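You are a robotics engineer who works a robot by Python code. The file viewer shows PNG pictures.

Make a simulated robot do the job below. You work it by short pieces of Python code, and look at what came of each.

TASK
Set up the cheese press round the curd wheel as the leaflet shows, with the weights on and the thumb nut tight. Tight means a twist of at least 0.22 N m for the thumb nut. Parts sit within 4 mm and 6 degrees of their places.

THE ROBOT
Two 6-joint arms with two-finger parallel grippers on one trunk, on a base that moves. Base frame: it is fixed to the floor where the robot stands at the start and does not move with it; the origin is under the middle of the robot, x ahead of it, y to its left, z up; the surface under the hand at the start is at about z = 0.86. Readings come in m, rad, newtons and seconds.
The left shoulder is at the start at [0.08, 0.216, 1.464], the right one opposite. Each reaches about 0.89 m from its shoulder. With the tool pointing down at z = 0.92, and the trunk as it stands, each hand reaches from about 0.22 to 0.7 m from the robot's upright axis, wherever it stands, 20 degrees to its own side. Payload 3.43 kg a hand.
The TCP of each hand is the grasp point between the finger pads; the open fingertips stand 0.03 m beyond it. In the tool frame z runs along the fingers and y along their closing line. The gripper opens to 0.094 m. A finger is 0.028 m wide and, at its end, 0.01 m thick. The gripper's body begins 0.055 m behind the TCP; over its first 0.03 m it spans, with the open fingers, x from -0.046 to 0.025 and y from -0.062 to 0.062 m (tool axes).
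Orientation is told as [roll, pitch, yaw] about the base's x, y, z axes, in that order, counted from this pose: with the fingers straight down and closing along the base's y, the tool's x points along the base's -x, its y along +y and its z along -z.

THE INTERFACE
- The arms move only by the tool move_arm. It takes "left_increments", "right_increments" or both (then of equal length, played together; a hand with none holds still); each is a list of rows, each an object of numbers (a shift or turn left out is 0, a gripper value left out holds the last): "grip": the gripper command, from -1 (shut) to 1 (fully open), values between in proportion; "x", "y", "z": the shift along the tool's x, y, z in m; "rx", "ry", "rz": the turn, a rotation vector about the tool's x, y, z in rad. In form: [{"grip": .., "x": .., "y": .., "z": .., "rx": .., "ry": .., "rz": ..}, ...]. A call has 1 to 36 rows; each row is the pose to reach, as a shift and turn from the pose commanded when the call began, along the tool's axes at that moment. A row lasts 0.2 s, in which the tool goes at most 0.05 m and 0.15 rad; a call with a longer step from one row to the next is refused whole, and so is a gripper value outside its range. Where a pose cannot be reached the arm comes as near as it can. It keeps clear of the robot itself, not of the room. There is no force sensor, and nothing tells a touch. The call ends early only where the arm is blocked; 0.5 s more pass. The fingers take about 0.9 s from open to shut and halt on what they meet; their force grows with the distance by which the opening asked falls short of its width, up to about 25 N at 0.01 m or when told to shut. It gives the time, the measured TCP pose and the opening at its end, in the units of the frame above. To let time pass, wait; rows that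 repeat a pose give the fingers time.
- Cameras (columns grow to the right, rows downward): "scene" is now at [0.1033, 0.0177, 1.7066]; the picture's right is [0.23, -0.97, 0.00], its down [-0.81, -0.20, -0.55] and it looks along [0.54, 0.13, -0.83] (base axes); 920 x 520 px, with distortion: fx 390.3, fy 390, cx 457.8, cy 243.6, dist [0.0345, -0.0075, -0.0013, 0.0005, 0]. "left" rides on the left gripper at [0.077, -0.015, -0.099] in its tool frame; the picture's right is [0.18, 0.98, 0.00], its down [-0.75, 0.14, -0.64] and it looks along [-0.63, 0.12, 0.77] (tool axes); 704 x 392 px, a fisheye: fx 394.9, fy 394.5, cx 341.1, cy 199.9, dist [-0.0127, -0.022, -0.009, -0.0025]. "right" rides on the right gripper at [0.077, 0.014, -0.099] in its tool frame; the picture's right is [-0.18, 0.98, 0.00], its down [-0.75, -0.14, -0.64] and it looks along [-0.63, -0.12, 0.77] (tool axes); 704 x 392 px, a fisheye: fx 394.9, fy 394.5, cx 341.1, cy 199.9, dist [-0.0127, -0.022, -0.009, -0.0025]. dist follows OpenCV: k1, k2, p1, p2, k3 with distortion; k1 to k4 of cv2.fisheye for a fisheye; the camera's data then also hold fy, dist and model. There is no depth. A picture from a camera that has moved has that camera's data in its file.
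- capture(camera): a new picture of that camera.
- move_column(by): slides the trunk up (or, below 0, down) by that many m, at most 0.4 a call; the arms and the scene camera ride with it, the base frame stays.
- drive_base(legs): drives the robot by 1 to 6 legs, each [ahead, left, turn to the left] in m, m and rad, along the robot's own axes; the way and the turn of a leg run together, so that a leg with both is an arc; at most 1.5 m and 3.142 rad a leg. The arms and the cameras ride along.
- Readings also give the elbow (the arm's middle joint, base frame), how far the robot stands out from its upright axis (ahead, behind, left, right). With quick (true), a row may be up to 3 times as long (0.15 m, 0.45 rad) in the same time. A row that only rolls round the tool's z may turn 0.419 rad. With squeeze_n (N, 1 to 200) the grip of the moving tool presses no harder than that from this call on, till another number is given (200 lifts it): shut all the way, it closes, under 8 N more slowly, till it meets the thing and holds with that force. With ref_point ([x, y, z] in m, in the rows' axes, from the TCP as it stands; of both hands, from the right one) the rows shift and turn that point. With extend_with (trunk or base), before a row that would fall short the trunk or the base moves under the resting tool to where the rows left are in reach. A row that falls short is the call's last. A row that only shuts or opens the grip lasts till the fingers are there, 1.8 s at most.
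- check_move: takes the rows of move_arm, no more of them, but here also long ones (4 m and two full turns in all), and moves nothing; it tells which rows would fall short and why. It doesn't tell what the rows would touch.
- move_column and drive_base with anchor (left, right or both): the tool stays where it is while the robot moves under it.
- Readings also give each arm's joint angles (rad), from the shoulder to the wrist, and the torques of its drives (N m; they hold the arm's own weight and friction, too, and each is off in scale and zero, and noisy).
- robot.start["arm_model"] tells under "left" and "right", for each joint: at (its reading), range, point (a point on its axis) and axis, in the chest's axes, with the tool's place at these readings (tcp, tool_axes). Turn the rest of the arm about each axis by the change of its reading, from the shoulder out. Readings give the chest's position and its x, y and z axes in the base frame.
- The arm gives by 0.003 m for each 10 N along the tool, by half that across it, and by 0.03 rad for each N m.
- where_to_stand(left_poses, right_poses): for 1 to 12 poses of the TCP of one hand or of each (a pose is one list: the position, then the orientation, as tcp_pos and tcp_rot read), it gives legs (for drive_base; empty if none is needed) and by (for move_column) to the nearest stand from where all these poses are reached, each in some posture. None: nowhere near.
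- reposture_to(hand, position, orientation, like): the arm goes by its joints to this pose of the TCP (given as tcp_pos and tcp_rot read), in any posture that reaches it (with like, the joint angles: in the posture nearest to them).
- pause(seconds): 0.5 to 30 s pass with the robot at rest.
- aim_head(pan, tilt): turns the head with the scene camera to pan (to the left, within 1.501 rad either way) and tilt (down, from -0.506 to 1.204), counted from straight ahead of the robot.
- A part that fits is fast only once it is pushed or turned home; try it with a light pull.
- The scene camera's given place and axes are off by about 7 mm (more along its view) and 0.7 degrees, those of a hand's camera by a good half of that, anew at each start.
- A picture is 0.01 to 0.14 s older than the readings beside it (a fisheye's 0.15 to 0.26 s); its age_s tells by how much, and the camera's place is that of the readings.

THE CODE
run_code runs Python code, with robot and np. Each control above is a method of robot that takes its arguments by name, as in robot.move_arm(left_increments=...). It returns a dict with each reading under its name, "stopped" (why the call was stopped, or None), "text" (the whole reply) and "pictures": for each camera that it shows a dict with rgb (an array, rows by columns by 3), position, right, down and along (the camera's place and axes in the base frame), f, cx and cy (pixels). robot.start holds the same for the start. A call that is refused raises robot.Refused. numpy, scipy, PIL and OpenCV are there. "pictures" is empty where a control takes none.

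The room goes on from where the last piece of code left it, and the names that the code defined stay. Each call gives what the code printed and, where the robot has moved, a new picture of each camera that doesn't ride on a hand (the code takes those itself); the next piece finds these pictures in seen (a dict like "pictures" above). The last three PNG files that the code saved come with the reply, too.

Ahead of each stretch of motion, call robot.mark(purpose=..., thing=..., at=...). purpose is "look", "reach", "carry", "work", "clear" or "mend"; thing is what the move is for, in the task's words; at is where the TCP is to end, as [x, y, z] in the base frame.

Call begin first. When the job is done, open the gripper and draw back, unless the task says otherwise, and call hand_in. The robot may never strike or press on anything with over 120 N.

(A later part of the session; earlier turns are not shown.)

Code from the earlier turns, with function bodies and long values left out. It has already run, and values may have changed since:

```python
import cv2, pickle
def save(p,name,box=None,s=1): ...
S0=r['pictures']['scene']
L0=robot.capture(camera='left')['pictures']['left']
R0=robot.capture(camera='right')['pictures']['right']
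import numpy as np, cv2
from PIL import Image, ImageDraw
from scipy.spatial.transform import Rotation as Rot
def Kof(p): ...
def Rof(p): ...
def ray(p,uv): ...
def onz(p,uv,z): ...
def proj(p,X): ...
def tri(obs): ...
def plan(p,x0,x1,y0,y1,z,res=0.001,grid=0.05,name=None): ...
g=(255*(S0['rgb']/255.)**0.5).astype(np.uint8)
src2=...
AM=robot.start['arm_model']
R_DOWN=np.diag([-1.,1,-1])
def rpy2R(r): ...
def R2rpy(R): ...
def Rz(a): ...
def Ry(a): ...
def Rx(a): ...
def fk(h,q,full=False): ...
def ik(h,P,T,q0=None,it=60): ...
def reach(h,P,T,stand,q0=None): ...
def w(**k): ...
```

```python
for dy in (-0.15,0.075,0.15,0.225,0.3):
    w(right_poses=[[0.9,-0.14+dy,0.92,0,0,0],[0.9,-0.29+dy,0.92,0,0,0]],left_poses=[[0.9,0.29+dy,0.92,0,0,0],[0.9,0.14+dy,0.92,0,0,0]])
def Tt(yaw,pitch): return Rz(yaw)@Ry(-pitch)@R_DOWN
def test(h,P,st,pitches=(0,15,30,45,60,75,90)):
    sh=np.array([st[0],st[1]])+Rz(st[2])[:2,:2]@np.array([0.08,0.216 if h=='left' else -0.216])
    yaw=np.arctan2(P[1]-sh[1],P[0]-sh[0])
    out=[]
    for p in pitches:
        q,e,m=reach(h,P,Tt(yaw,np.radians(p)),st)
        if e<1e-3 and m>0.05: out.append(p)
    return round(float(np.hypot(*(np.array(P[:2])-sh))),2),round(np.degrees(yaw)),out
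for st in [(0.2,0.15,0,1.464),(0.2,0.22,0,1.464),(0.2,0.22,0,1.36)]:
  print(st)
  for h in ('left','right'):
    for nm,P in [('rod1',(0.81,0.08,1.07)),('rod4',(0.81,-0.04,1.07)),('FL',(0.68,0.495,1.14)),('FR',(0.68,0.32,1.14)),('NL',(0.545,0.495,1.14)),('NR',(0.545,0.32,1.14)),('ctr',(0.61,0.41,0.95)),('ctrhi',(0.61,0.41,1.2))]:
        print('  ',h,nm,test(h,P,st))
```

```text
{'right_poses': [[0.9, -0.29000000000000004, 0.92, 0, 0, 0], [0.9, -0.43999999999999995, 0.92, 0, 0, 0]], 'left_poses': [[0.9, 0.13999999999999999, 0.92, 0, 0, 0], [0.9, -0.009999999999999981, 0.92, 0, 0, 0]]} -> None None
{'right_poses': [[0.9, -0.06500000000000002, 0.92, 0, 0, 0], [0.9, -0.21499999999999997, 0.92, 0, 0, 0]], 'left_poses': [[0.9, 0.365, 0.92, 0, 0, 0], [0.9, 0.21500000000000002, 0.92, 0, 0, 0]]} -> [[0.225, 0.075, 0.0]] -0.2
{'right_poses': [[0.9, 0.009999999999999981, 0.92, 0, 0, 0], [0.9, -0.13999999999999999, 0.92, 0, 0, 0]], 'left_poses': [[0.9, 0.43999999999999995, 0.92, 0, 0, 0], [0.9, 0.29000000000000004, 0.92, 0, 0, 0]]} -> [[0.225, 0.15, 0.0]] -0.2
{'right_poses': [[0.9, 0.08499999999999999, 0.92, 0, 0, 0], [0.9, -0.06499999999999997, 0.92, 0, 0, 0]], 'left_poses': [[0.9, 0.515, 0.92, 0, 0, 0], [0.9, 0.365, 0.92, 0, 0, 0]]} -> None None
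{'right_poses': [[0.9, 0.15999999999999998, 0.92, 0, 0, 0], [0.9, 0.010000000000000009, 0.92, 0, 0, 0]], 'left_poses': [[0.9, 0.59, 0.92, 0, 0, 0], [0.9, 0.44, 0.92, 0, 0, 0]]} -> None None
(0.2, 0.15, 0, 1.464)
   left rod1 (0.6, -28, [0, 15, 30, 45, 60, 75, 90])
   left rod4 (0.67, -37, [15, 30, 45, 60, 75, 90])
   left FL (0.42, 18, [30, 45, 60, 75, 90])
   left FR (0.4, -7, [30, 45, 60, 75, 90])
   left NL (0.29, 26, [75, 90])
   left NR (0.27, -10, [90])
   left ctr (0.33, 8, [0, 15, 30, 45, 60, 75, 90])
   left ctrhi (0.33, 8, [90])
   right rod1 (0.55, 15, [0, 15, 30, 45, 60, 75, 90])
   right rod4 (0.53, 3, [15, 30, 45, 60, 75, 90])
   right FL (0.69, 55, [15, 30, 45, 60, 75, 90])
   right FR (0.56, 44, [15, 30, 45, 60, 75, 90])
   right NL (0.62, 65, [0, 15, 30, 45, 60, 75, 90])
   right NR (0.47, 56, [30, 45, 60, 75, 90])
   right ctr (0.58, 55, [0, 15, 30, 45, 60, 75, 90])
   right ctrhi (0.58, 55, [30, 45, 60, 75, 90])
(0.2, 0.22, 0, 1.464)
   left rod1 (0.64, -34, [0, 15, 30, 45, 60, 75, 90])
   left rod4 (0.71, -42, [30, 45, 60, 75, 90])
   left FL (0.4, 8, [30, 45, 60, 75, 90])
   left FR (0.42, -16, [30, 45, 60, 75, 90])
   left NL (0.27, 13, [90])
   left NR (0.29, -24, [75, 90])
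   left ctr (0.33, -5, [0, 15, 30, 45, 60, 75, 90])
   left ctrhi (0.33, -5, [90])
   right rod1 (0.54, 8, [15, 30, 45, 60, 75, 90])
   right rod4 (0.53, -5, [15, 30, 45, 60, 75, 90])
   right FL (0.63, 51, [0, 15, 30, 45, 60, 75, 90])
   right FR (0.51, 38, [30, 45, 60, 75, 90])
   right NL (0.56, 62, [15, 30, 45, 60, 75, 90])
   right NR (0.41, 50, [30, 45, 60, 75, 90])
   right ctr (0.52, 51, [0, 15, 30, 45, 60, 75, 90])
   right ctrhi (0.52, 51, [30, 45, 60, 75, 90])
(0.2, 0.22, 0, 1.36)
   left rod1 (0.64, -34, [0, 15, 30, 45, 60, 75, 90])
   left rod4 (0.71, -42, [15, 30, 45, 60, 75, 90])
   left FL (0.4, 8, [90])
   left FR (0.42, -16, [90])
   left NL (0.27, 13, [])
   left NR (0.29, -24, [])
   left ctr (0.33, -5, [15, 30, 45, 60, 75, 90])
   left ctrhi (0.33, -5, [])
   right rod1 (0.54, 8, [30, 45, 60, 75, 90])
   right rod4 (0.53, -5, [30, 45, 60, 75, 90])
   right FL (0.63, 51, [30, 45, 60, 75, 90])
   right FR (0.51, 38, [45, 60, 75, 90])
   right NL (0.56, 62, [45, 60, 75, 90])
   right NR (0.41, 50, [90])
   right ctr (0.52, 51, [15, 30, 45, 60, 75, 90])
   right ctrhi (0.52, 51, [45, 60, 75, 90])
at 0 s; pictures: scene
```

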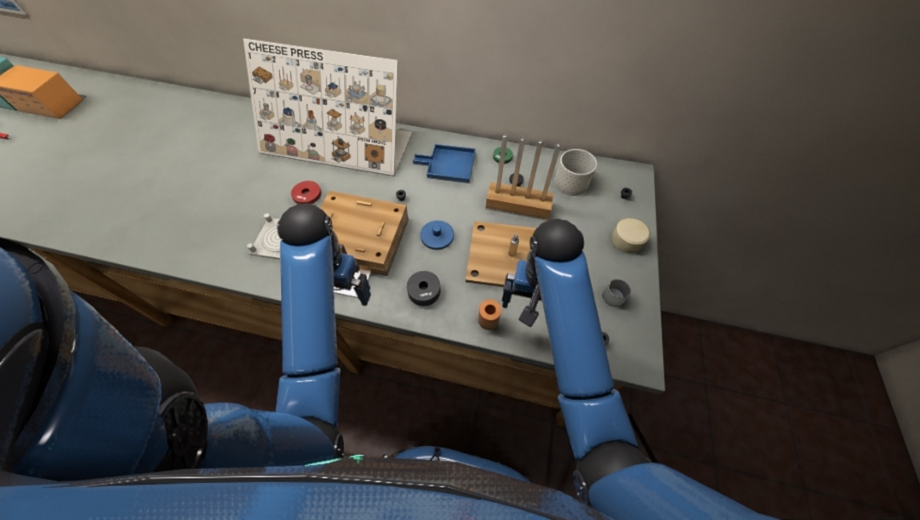

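```python
src3='''
ST={'r':robot.start}
GR={'left':1.0,'right':1.0}
LOG=[]
def upd(r):
    if 'left_tcp_pos' in r: ST['r']=r
    return r
def pose(h,r=None):
    r=r or ST['r']; return np.array(r[h+'_tcp_pos'],float),rpy2R(r[h+'_tcp_rot'])
def Tt(yaw,pitch,roll=0): return Rz(np.radians(yaw))@Ry(-np.radians(pitch))@R_DOWN@Rz(np.radians(roll))
def gw(wd): return float(np.clip(wd/0.094*2-1,-1,1))
def _lerp(a,b,s):
    return (a[0]+(b[0]-a[0])*s, Rot.from_rotvec(Rot.from_matrix(b[1]@a[1].T).as_rotvec()*s).as_matrix()@a[1], a[2]+(b[2]-a[2])*s)
def dense(W,blend):
    # W: list of (P,R,g); corners rounded
    out=[W[0]]; cur=W[0]
    def ln(a,b): return max(np.linalg.norm(a[0]-b[0]),np.linalg.norm(Rot.from_matrix(b[1]@a[1].T).as_rotvec())/3,1e-6)
    for i in range(1,len(W)):
        if i<len(W)-1:
            bl=blend[i-1] if isinstance(blend,(list,tuple)) else blend
            a=_lerp(W[i],W[i-1],min(0.5,bl/ln(W[i],W[i-1]))); b=_lerp(W[i],W[i+1],min(0.5,bl/ln(W[i],W[i+1])))
            out+=[_lerp(cur,a,s) for s in np.linspace(0,1,21)[1:]]
            out+=[_lerp(_lerp(a,W[i],s),_lerp(W[i],b,s),s) for s in np.linspace(0,1,15)[1:]]
            cur=b
        else: out+=[_lerp(cur,W[i],s) for s in np.linspace(0,1,21)[1:]]
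    return out
def mkpath(h,wps,v=0.04,wv=0.12,blend=0.04,start=None):
    P,R=start if start is not None else pose(h); W=[(P,R,GR[h])]
    for wp in wps:
        p=W[-1][0] if wp[0] is None else np.array(wp[0],float); r=W[-1][1] if len(wp)<2 or wp[1] is None else wp[1]
        g=W[-1][2] if len(wp)<3 or wp[2] is None else wp[2]
        W.append((p,r,g))
    D=dense(W,blend); c=[0]
    for a,b in zip(D[:-1],D[1:]):
        c.append(c[-1]+max(np.linalg.norm(a[0]-b[0])/v,np.linalg.norm(Rot.from_matrix(b[1]@a[1].T).as_rotvec())/wv,1e-6))
    return D,np.array(c)
def nrows(c): 
    return max(1,int(np.ceil(c[-1]))) if c[-1]<=1.0 else int(np.ceil(c[-1]+1.2))
def sample(D,c,n):
    wts=np.ones(n)
    if n>=2: wts[-1]=0.4
    if n>=3: wts[0]=0.55
    if n>=5: wts[-2]=0.85
    s=np.cumsum(wts)/wts.sum()*c[-1]; out=[]
    for x in s:
        i=min(np.searchsorted(c,x),len(c)-1); i=max(i,1)
        out.append(_lerp(D[i-1],D[i],float(np.clip((x-c[i-1])/(c[i]-c[i-1]),0,1))))
    return out
def torows(h,S,start=None):
    P,R=start if start is not None else pose(h); rows=[]
    for p,r,g in S:
        d=R.T@(p-P); rv=Rot.from_matrix(R.T@r).as_rotvec()
        rows.append(dict(x=float(d[0]),y=float(d[1]),z=float(d[2]),rx=float(rv[0]),ry=float(rv[1]),rz=float(rv[2]),grip=float(np.clip(g,-1,1))))
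    return rows
def build(left=None,right=None,**k):
    pa={h:mkpath(h,wp,**k) for h,wp in (('left',left),('right',right)) if wp}
    n=max(nrows(c) for D,c in pa.values())
    return {h:sample(D,c,n) for h,(D,c) in pa.items()}
def show(r=None):
    r=r or ST['r']
    print('t',r['t'],'stopped',r['stopped'],'chest',r['chest position'])
    for h in ('left','right'): print(' ',h,r[h+'_tcp_pos'],r[h+'_tcp_rot'],'w',r[h+'_gripper_width'],'q',r[h+'_joint angles'],'elb',r[h+'_elbow'],'tq',r[h+'_joint torques'])
def chk(left=None,right=None,**k):
    S=build(left,right,**k)
    r=robot.check_move(**{h+'_increments':torows(h,s) for h,s in S.items()}); print(len(list(S.values())[0]),'rows:',r['text']); return S
def go(left=None,right=None,squeeze=None,**k):
    S=build(left,right,**k); a={h+'_increments':torows(h,s) for h,s in S.items()}
    if squeeze: a['squeeze_n']=squeeze
    r=upd(robot.move_arm(**a)); LOG.append(r['text'])
    for h,s in S.items():
        GR[h]=s[-1][2]; P,R=pose(h)
        print(h,'t',r['t'],'at',P,'err mm',np.round((P-s[-1][0])*1000,1),'rot mrad',np.round(Rot.from_matrix(R@s[-1][1].T).as_rotvec()*1000,1),'w',r[h+'_gripper_width'],'tq',r[h+'_joint torques'])
    if r['stopped']: print('STOPPED',r['stopped'])
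    return r
def grip(h,g,squeeze=None):
    a={h+'_increments':[dict(grip=float(g))]}
    if squeeze: a['squeeze_n']=squeeze
    r=upd(robot.move_arm(**a)); GR[h]=g; LOG.append(r['text'])
    print(h,'t',r['t'],'at',r[h+'_tcp_pos'],r[h+'_tcp_rot'],'w',r[h+'_gripper_width'],'tq',r[h+'_joint torques'],r['stopped']); return r
PICS={}
def snap(tag,cams=('scene','left','right'),n=4):
    for c in cams:
        ps=[robot.capture(camera=c)['pictures'][c] for i in range(n)]
        p=dict(ps[-1]); use=ps[1:] if n>1 else ps
        p['rgb']=np.round(np.mean([q['rgb'] for q in use],0)).astype(np.uint8); p['cam']=c
        p['r']={k:v for k,v in ST['r'].items() if k not in('pictures','arm_model')}
        PICS[tag+c[0].upper()]=p; pickle.dump(p,open('pic_%s%s.pkl'%(tag,c[0].upper()),'wb'))
'''
open('mot.py','w').write(src3); exec(src3)
for k,p,c in (('0S',S0,'scene'),('0L',L0,'left'),('0R',R0,'right')):
    p['cam']=c; p['r']={k:v for k,v in robot.start.items() if k not in('pictures','arm_model')}; PICS[k]=p
BL,BR=onz(S0,[(259,153),(394.5,175.5)],0.86); print(BL,BR)
u=(BL-BR)/np.linalg.norm(BL-BR)
for uv,B in (((243.5,38.5),BL),((397.5,60),BR)):
    d=ray(S0,uv)[0]; o=S0['position']; t=((B-o)@u)/(d@u); print(o+t*d)
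S=chk(left=[((0.47,0.43,1.11),Tt(0,48),-0.9)],right=[((0.52,-0.09,1.15),Tt(5,35),gw(0.026))])
```

```text
[0.82968931 0.81499484 0.86      ] [0.84003602 0.38652958 0.86      ]
[0.98316508 0.81870102 1.12580813]
[0.98982771 0.3901468  1.1270979 ]
9 rows: every row is in reach
at 0 s; pictures: scene
```

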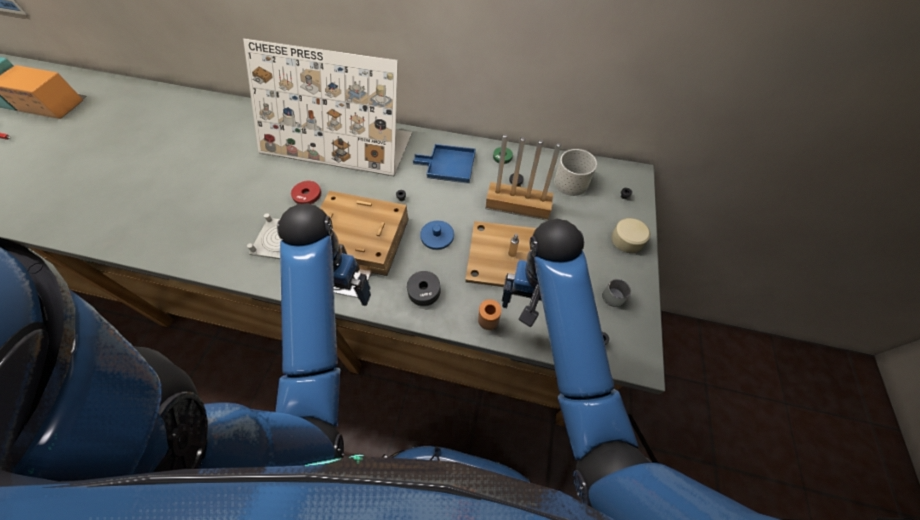

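```python
HE={}
for h,p in (('left',L0),('right',R0)):
    P,R=pose(h,robot.start); HE[h]=(R.T@(p['position']-P),R.T@Rof(p)); print(np.round(HE[h][0],4),np.round(HE[h][1].T,3))
def vcam(h,P,R):
    p=dict(L0 if h=='left' else R0); t,M=HE[h]; C=R@M
    p.update(position=np.array(P)+R@t,right=C[:,0],down=C[:,1],along=C[:,2]); return p
LF=np.array([[0.8297,0.815,0.86],[0.840,0.3865,0.86],[0.983,0.8187,1.126],[0.990,0.390,1.127]])
pts=np.r_[LF[:2],LF[:2]+(LF[2:]-LF[:2])*0.87]
for P,yaw,pt in [((0.70,0.58,1.12),0,30),((0.70,0.58,1.12),-5,33),((0.70,0.58,1.12),0,34),((0.72,0.58,1.11),0,34)]:
    print(P,yaw,pt,np.round(proj(vcam('left',P,Tt(yaw,pt)),pts)).tolist(),np.round(proj(vcam('left',np.array(P)-[0.2,0.15,0],Tt(yaw,pt)),pts)).tolist(),reach('left',P,Tt(yaw,pt),(0.2,0.15,0,1.464))[1:])
```

```text
[ 0.0764 -0.0129 -0.0979] [[ 0.184  0.983 -0.001]
 [-0.752  0.14  -0.644]
 [-0.633  0.12   0.765]]
[ 0.078   0.0145 -0.0997] [[-0.184  0.983  0.   ]
 [-0.754 -0.141 -0.642]
 [-0.631 -0.118  0.767]]
(0.7, 0.58, 1.12) 0 30 [[552.0, 45.0], [155.0, -22.0], [513.0, 279.0], [120.0, 231.0]] [[555.0, 148.0], [286.0, 97.0], [520.0, 302.0], [264.0, 281.0]] (np.float64(2.7794378542889975e-05), np.float64(0.1864323286034788))
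(0.7, 0.58, 1.12) -5 33 [[574.0, 26.0], [169.0, -25.0], [539.0, 266.0], [147.0, 225.0]] [[583.0, 130.0], [310.0, 86.0], [550.0, 287.0], [293.0, 268.0]] (np.float64(4.280249655563904e-05), np.float64(0.21677479000258182))
(0.7, 0.58, 1.12) 0 34 [[559.0, 30.0], [156.0, -40.0], [514.0, 263.0], [124.0, 214.0]] [[560.0, 131.0], [290.0, 76.0], [521.0, 284.0], [267.0, 259.0]] (np.float64(3.3742806773355665e-05), np.float64(0.2575508192269991))
(0.72, 0.58, 1.11) 0 34 [[570.0, 26.0], [149.0, -48.0], [523.0, 270.0], [115.0, 219.0]] [[568.0, 132.0], [289.0, 74.0], [528.0, 289.0], [265.0, 264.0]] (np.float64(3.438437627641292e-05), np.float64(0.3093212748270835))
at 0 s; pictures: none, as the robot has not moved
```

```python
from scipy.optimize import least_squares
Pl=np.array([0.69,0.585,1.125])
def f(a):
    uv=proj(vcam('left',Pl,Tt(*a)),pts)
    return [uv[0,1]-uv[1,1],uv[:,0].mean()-341,uv[:2,1].mean()-12]
a=least_squares(f,[0,30,0]).x; print(a,np.round(proj(vcam('left',Pl,Tt(*a)),pts)))
Lw=[(Pl-[0.2,0.15,0],Tt(*a),-0.9)]; Rw=[((0.52,-0.09,1.15),Tt(5,35),gw(0.026))]
S=chk(left=Lw,right=Rw)
robot.mark(purpose='look',thing='leaflet',at=list(map(float,Lw[0][0])))
go(left=Lw,right=Rw); show()
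snap('1')
def rot180(p): return p['rgb'][::-1,::-1]
save(rot180(PICS['1L']),'a.png',s=2); save(rot180(PICS['1R']),'b.png',s=2)
```

```text
[ 4.48379525 30.10221318 12.96797947] [[538.  12.]
 [143.  12.]
 [535. 250.]
 [149. 257.]]
7 rows: every row is in reach
left t 1.9 at [0.4885 0.4345 1.1254] err mm [-1.5 -0.5  0.4] rot mrad [ 0.5 -0.4 -5.8] w 0.0055 tq [0.05, 11.34, 0.24, 6.71, 0.15, 0.58, 0.03]
right t 1.9 at [ 0.5184 -0.0895  1.1503] err mm [-1.6  0.5  0.3] rot mrad [-0.2  2.9 -3.3] w 0.0258 tq [-0.51, 9.72, -0.28, 6.15, -0.22, 0.74, -0.03]
t 1.9 stopped None chest [-0.0003, 0.0008, 1.4645]
  left [0.4885, 0.4345, 1.1254] [0.13, -0.511, -0.188] w 0.0055 q [0.604, 0.213, 0.0, 2.094, 0.265, -1.833, -0.627] elb [0.1702, 0.2788, 1.1183] tq [0.05, 11.34, 0.24, 6.71, 0.15, 0.58, 0.03]
  right [0.5184, -0.0895, 1.1503] [0.0, -0.608, 0.084] w 0.0258 q [-0.347, 0.169, 0.0, 2.222, -0.154, -1.796, 0.183] elb [0.1735, -0.1838, 1.1119] tq [-0.51, 9.72, -0.28, 6.15, -0.22, 0.74, -0.03]
at 2 s; pictures: scene, a.png, b.png
```

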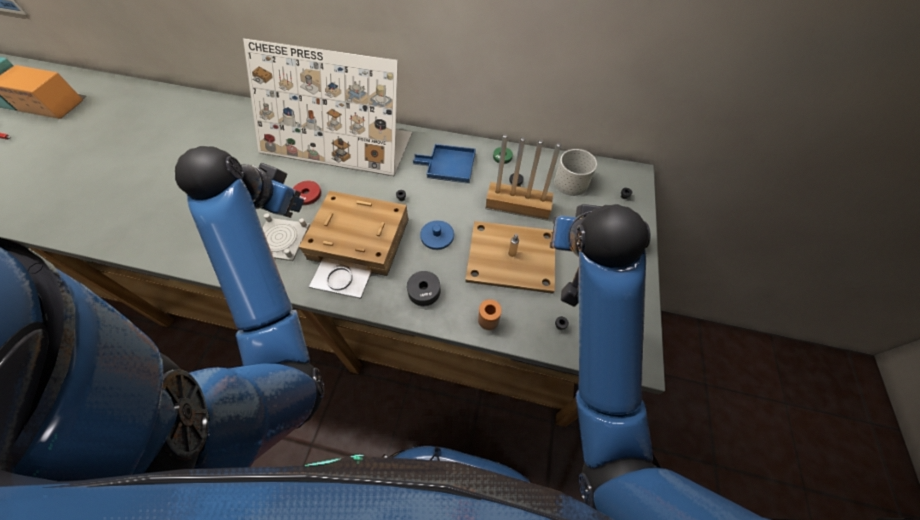

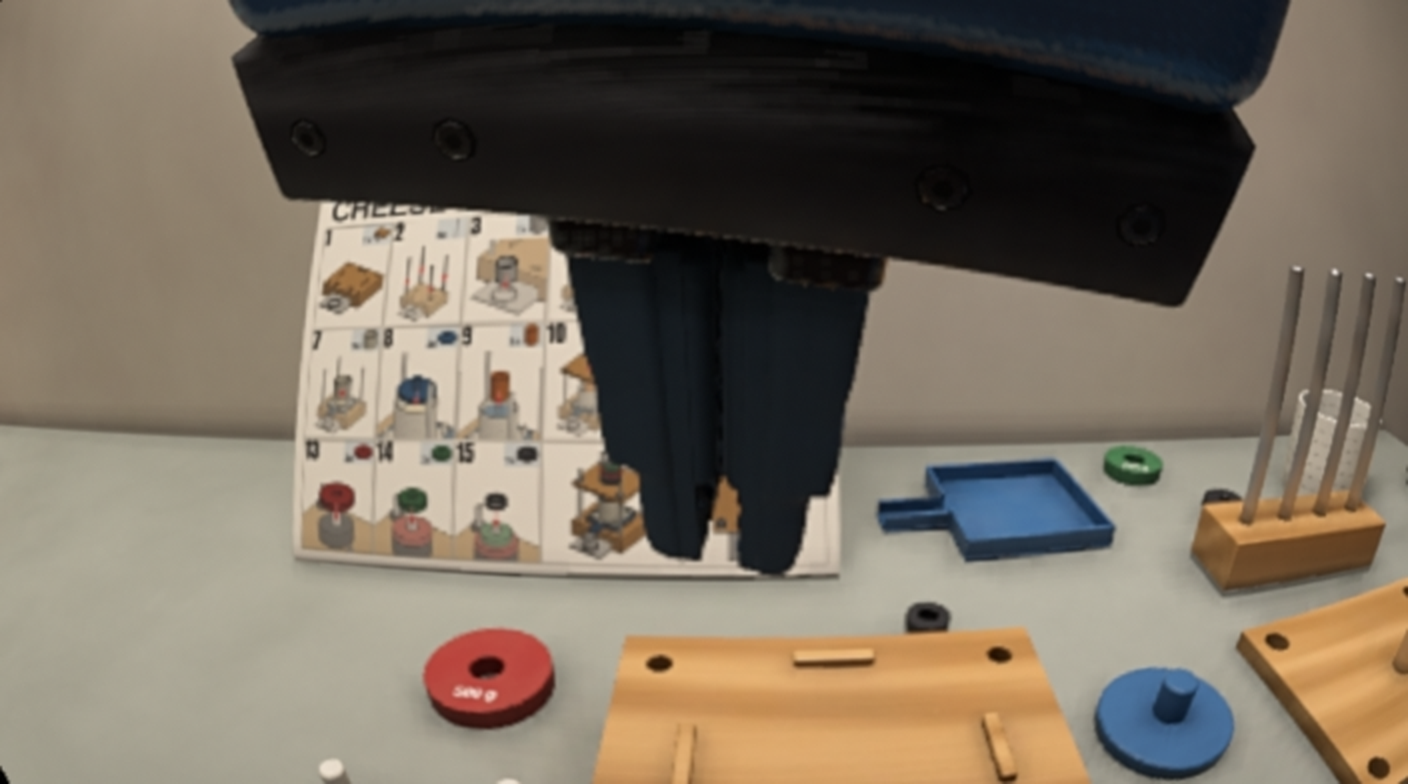

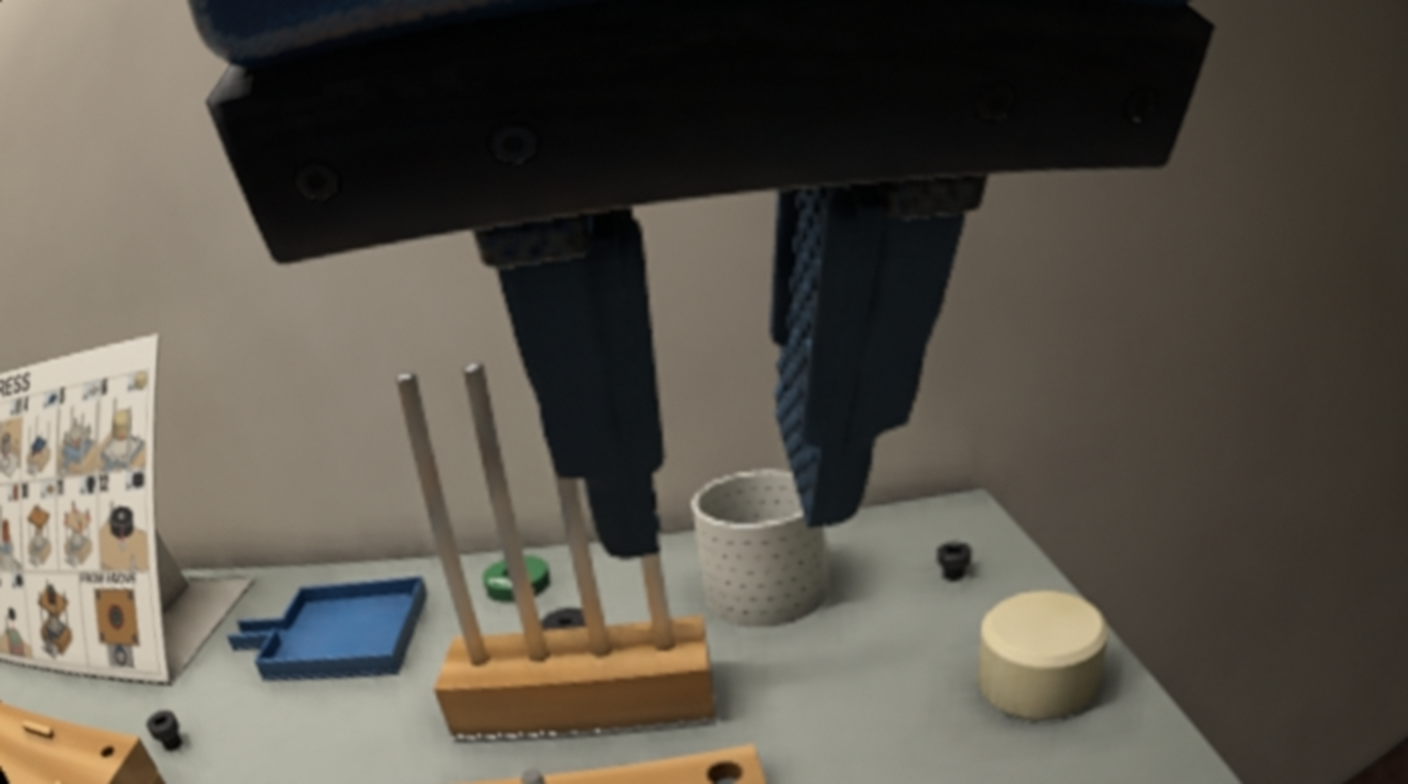

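```python
robot.mark(purpose='reach',thing='rods',at=[0.72,0.06,1.15])
r=upd(robot.drive_base(legs=[[0.2,0.15,0.0]])); print(r['text'])
snap('2')
save(rot180(PICS['2L']),'a.png',s=2); save(rot180(PICS['2R']),'b.png',s=2)
for k in ('0L','1L','2L','0R','1R','2R'):
    p=PICS[k]; P,R=pose(p['cam'],p['r']); print(k,np.round(R.T@(p['position']-P),4),np.round(Rot.from_matrix(R.T@Rof(p)).as_rotvec(),4))
```

```text
t: 4.8
left_tcp_pos: [0.6901, 0.5855, 1.1237]
left_tcp_rot: [0.13, -0.51, -0.184]
left_gripper_width: 0.0055
left_joint angles: [0.602, 0.211, 0.0, 2.096, 0.264, -1.833, -0.625]
left_joint torques: [0.34, 11.93, 0.29, 6.4, 0.29, 0.54, -0.02]
left_elbow: [0.3727, 0.4294, 1.1156]
right_tcp_pos: [0.7195, 0.0613, 1.1499]
right_tcp_rot: [0.001, -0.608, 0.086]
right_gripper_width: 0.0258
right_joint angles: [-0.349, 0.169, 0.0, 2.22, -0.154, -1.796, 0.185]
right_joint torques: [-0.03, 10.87, -0.26, 5.77, -0.22, 0.58, 0.0]
right_elbow: [0.3723, -0.0299, 1.1148]
trunk travel left (down, up): [-0.795, 0.045]
robot x, y, heading: [0.2015, 0.1521, 0.001]
stands out: [0.549, 0.383, 0.485, 0.375]
chest position: [0.2014, 0.1508, 1.4635]
chest axes: [[1.0, 0.0015, -0.0012], [-0.0015, 1.0, -0.0008], [0.0012, 0.0008, 1.0]]
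head pan, tilt: [0.236, 0.984]
0L [ 0.0764 -0.0129 -0.0979] [-0.5835 -0.4824  1.3251]
1L [ 0.0762 -0.0134 -0.0973] [-0.5809 -0.4793  1.3256]
2L [ 0.077  -0.0134 -0.0986] [-0.58   -0.482   1.3258]
0R [ 0.078   0.0145 -0.0997] [-0.5055 -0.609   1.6759]
1R [ 0.0784  0.0139 -0.0989] [-0.5051 -0.6093  1.6759]
2R [ 0.0761  0.0144 -0.099 ] [-0.5043 -0.6094  1.6768]
at 5 s; pictures: scene, a.png, b.png
```

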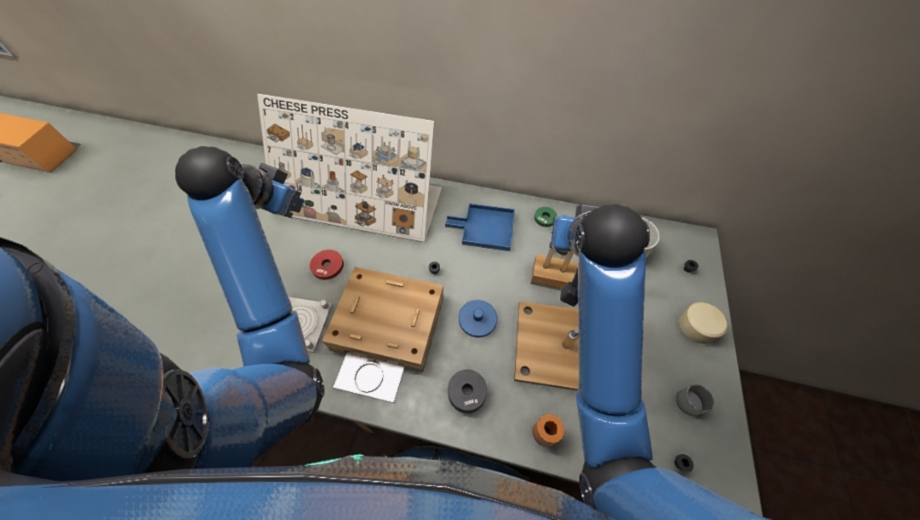

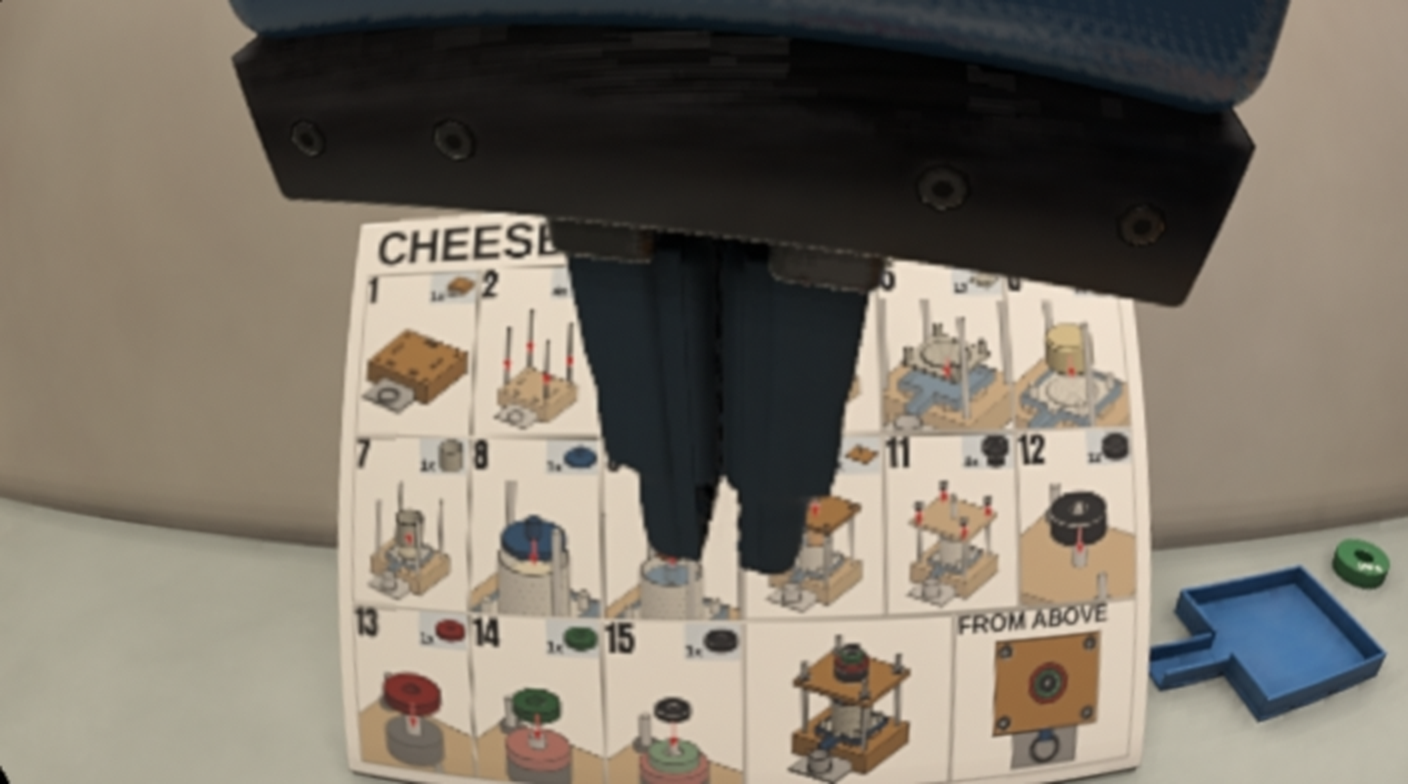

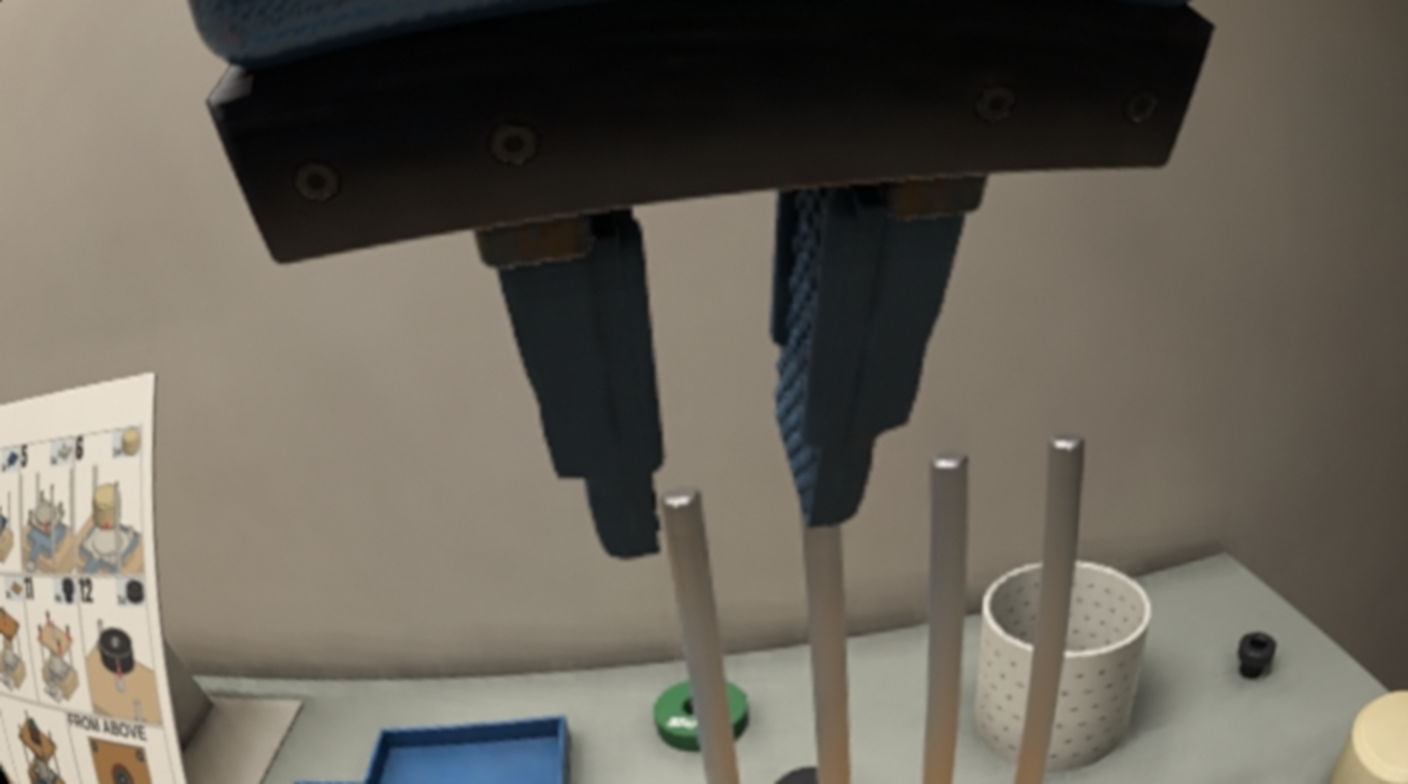

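```python
im=rot180(PICS['2L']).copy()
def sharp(im,a=0.8,s=1.0):
    f=im.astype(np.float32); return np.clip(f+a*(f-cv2.GaussianBlur(f,(0,0),s)),0,255).astype(np.uint8)
save(sharp(im),'a.png',(170,130,310,392),5)
save(sharp(im),'b.png',(400,125,580,310),7)
save(sharp(im),'c.png',(295,270,580,392),5)
```

```text
at 5 s; pictures: a.png, b.png, c.png
```

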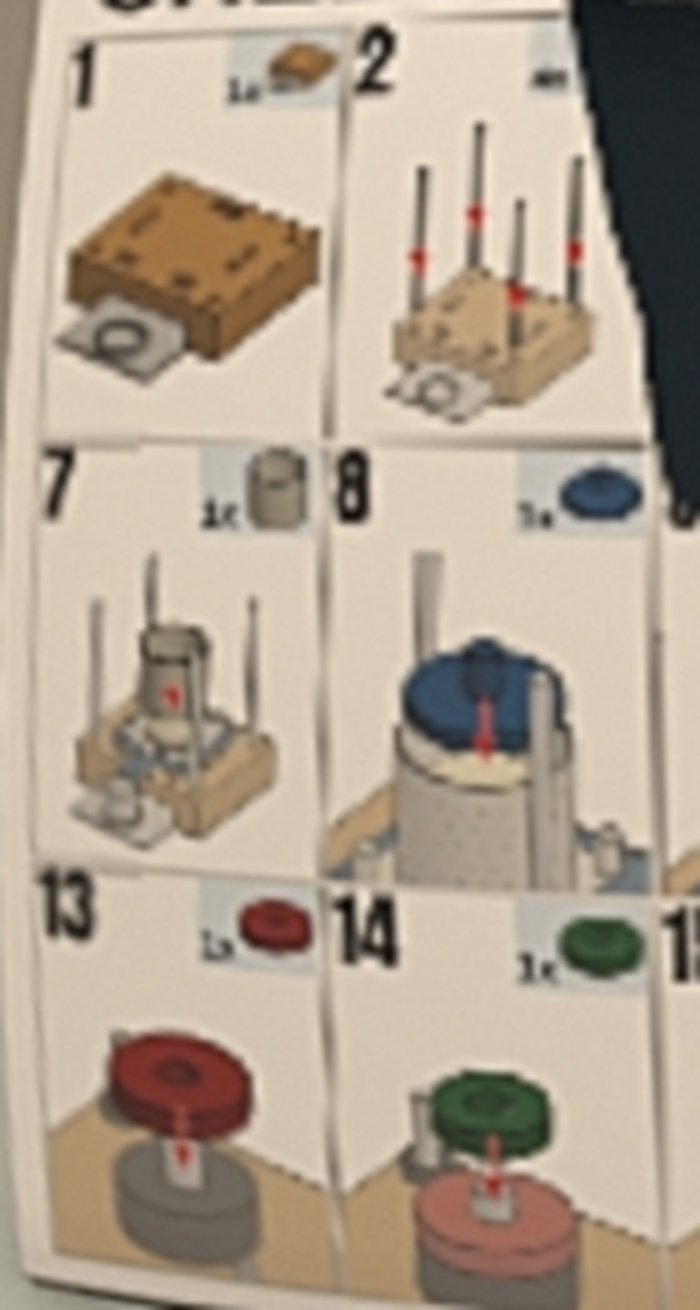

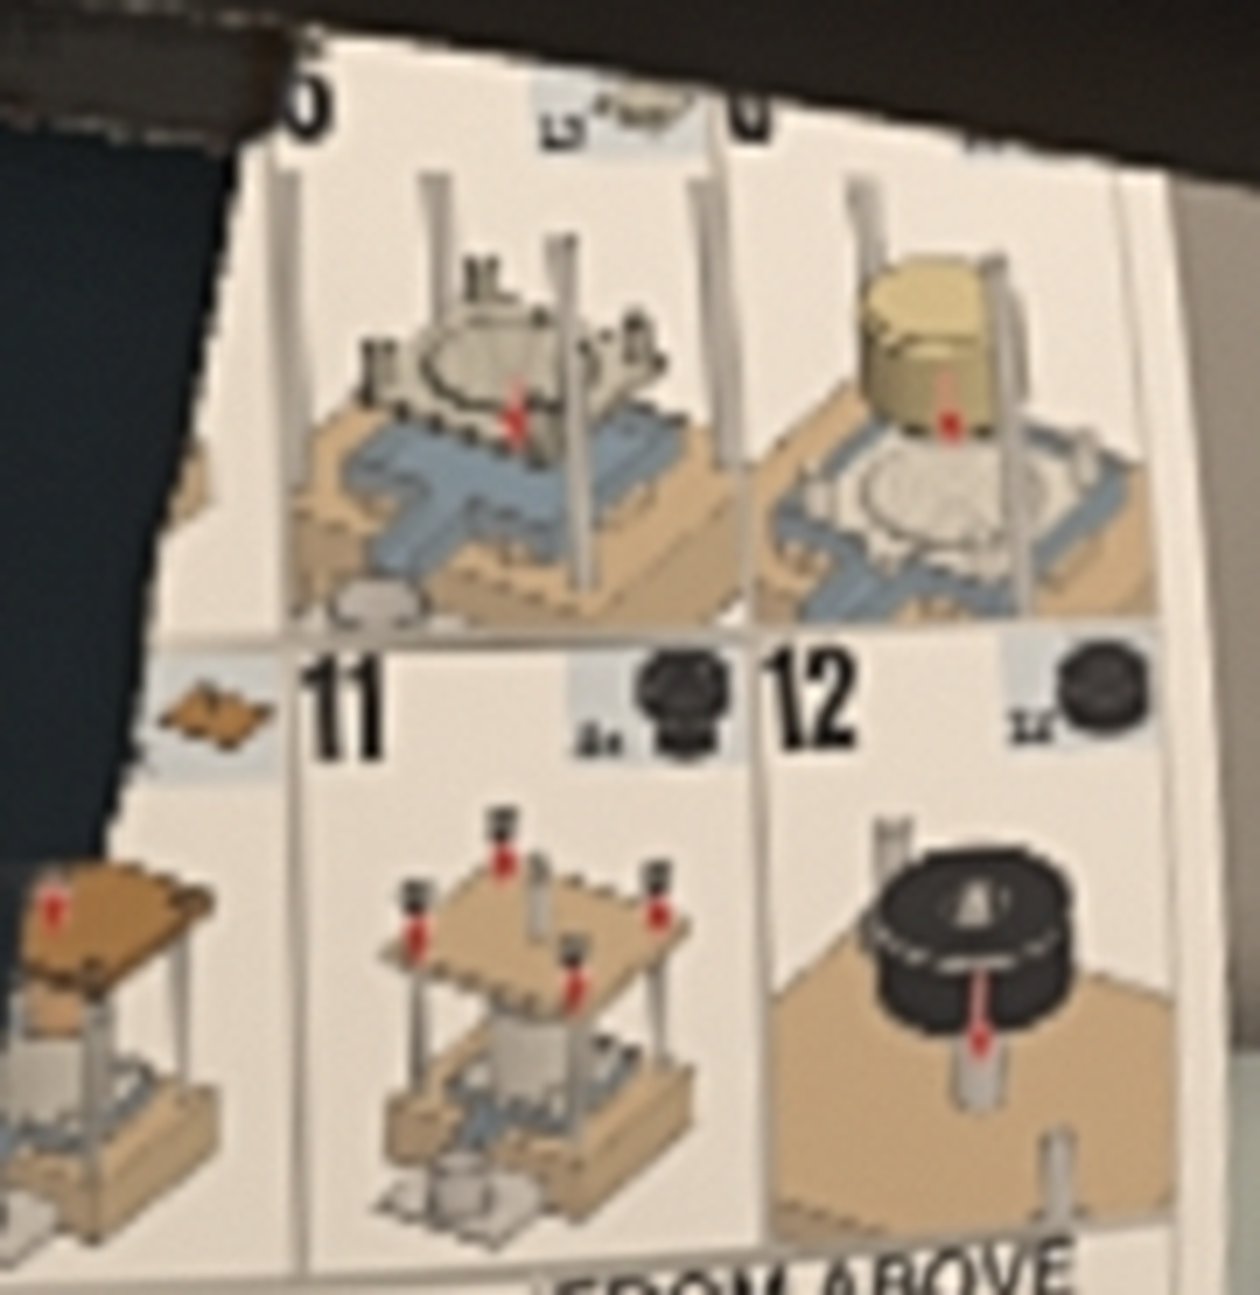

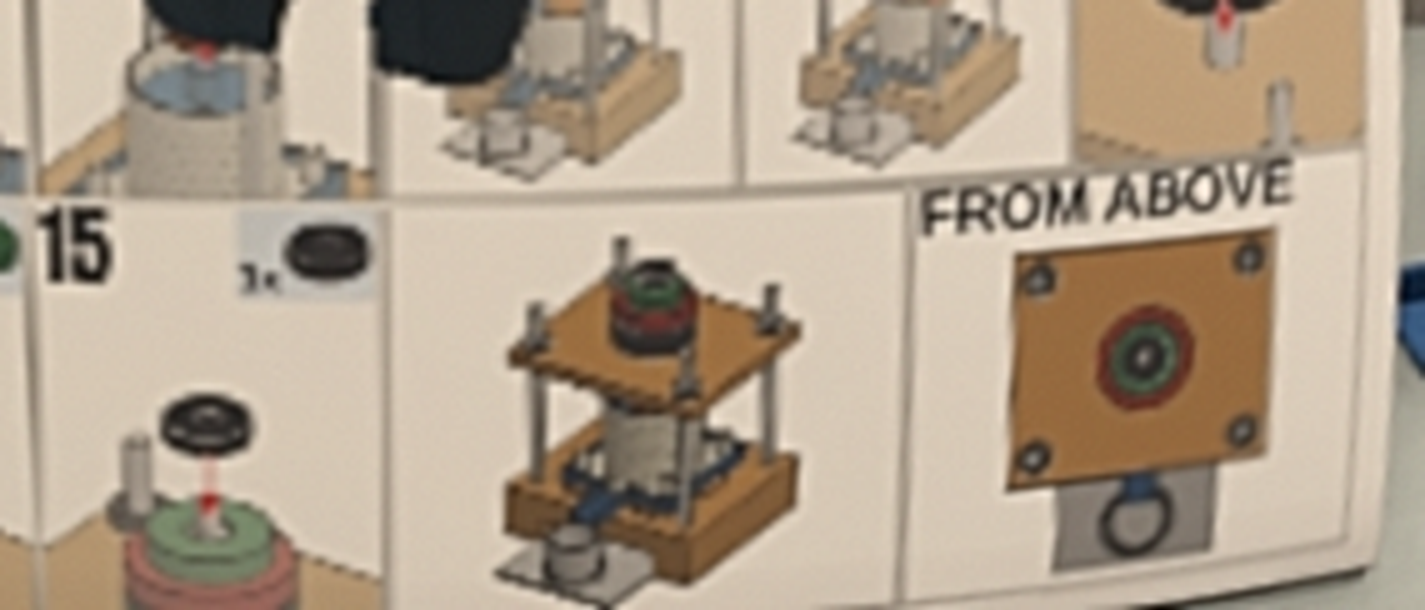

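```python
np.set_printoptions(precision=4,suppress=True,linewidth=170)
for k in ('0S','1S','2S'):
    p=PICS[k]; print(k,p['position'],p['right'],p['down'],p['along'],p['r']['chest position'],p['r']['chest axes'])
for k in ('0L','1L','2L','0R','1R','2R'):
    p=PICS[k]; print(k,p['position'],p['right'],p['along'])
def crop(k,box,s,name,marks=None,gam=1.0):
    p=PICS[k]; im=(255*(p['rgb']/255.)**gam).astype(np.uint8)
    x0,y0,x1,y1=box
    M=np.array([[s,0,-s*x0],[0,s,-s*y0]],float)
    o=cv2.warpAffine(im,M,(int((x1-x0)*s),int((y1-y0)*s)),flags=cv2.INTER_CUBIC)
    if marks is not None:
        for u,v in np.array(marks).reshape(-1,2):
            if np.isfinite(u) and abs(u)<2000 and abs(v)<2000: cv2.circle(o,(int(round((u-x0)*s*8)),int(round((v-y0)*s*8))),8,(255,0,255),-1,cv2.LINE_AA,3)
    if name: Image.fromarray(o).save(name)
    return o
crop('2S',(280,190,560,460),5,'a.png'); crop('1S',(250,130,530,340),5,'b.png');
```

```text
0S [0.1033 0.0177 1.7066] [ 0.2342 -0.9722  0.    ] [-0.8098 -0.1951 -0.5533] [ 0.5379  0.1296 -0.833 ] [-0.0005, 0.0007, 1.4645] [[1.0, 0.0, -0.0002], [0.0, 1.0, -0.0001], [0.0002, 0.0001, 1.0]]
1S [0.1036 0.0179 1.7065] [ 0.2342 -0.9722  0.0001] [-0.8099 -0.1952 -0.5531] [ 0.5378  0.1295 -0.8331] [-0.0003, 0.0008, 1.4645] [[1.0, 0.0, -0.0003], [0.0, 1.0, -0.0001], [0.0003, 0.0001, 1.0]]
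2S [0.3052 0.1684 1.7064] [ 0.2357 -0.9718  0.0005] [-0.8102 -0.1968 -0.5522] [ 0.5367  0.1297 -0.8337] [0.2014, 0.1508, 1.4635] [[1.0, 0.0015, -0.0012], [-0.0015, 1.0, -0.0008], [0.0012, 0.0008, 1.0]]
0L [0.3188 0.3149 1.0969] [-0.1834  0.9831  0.003 ] [ 0.6346  0.1207 -0.7634]
1L [0.3728 0.4301 1.1708] [-0.0383  0.9991  0.0225] [ 0.9387  0.0437 -0.3419]
2L [0.5732 0.5807 1.1699] [-0.0402  0.999   0.0214] [ 0.9386  0.0451 -0.342 ]
0R [ 0.3809 -0.0388  1.0987] [0.1847 0.9828 0.    ] [ 0.6316 -0.1187 -0.7661]
1R [ 0.3968 -0.0858  1.1867] [0.0682 0.9921 0.1045] [ 0.9624 -0.0379 -0.269 ]
2R [0.5997 0.0653 1.1877] [0.0666 0.9922 0.1057] [ 0.9623 -0.0358 -0.2697]
at 5 s; pictures: a.png, b.png
```

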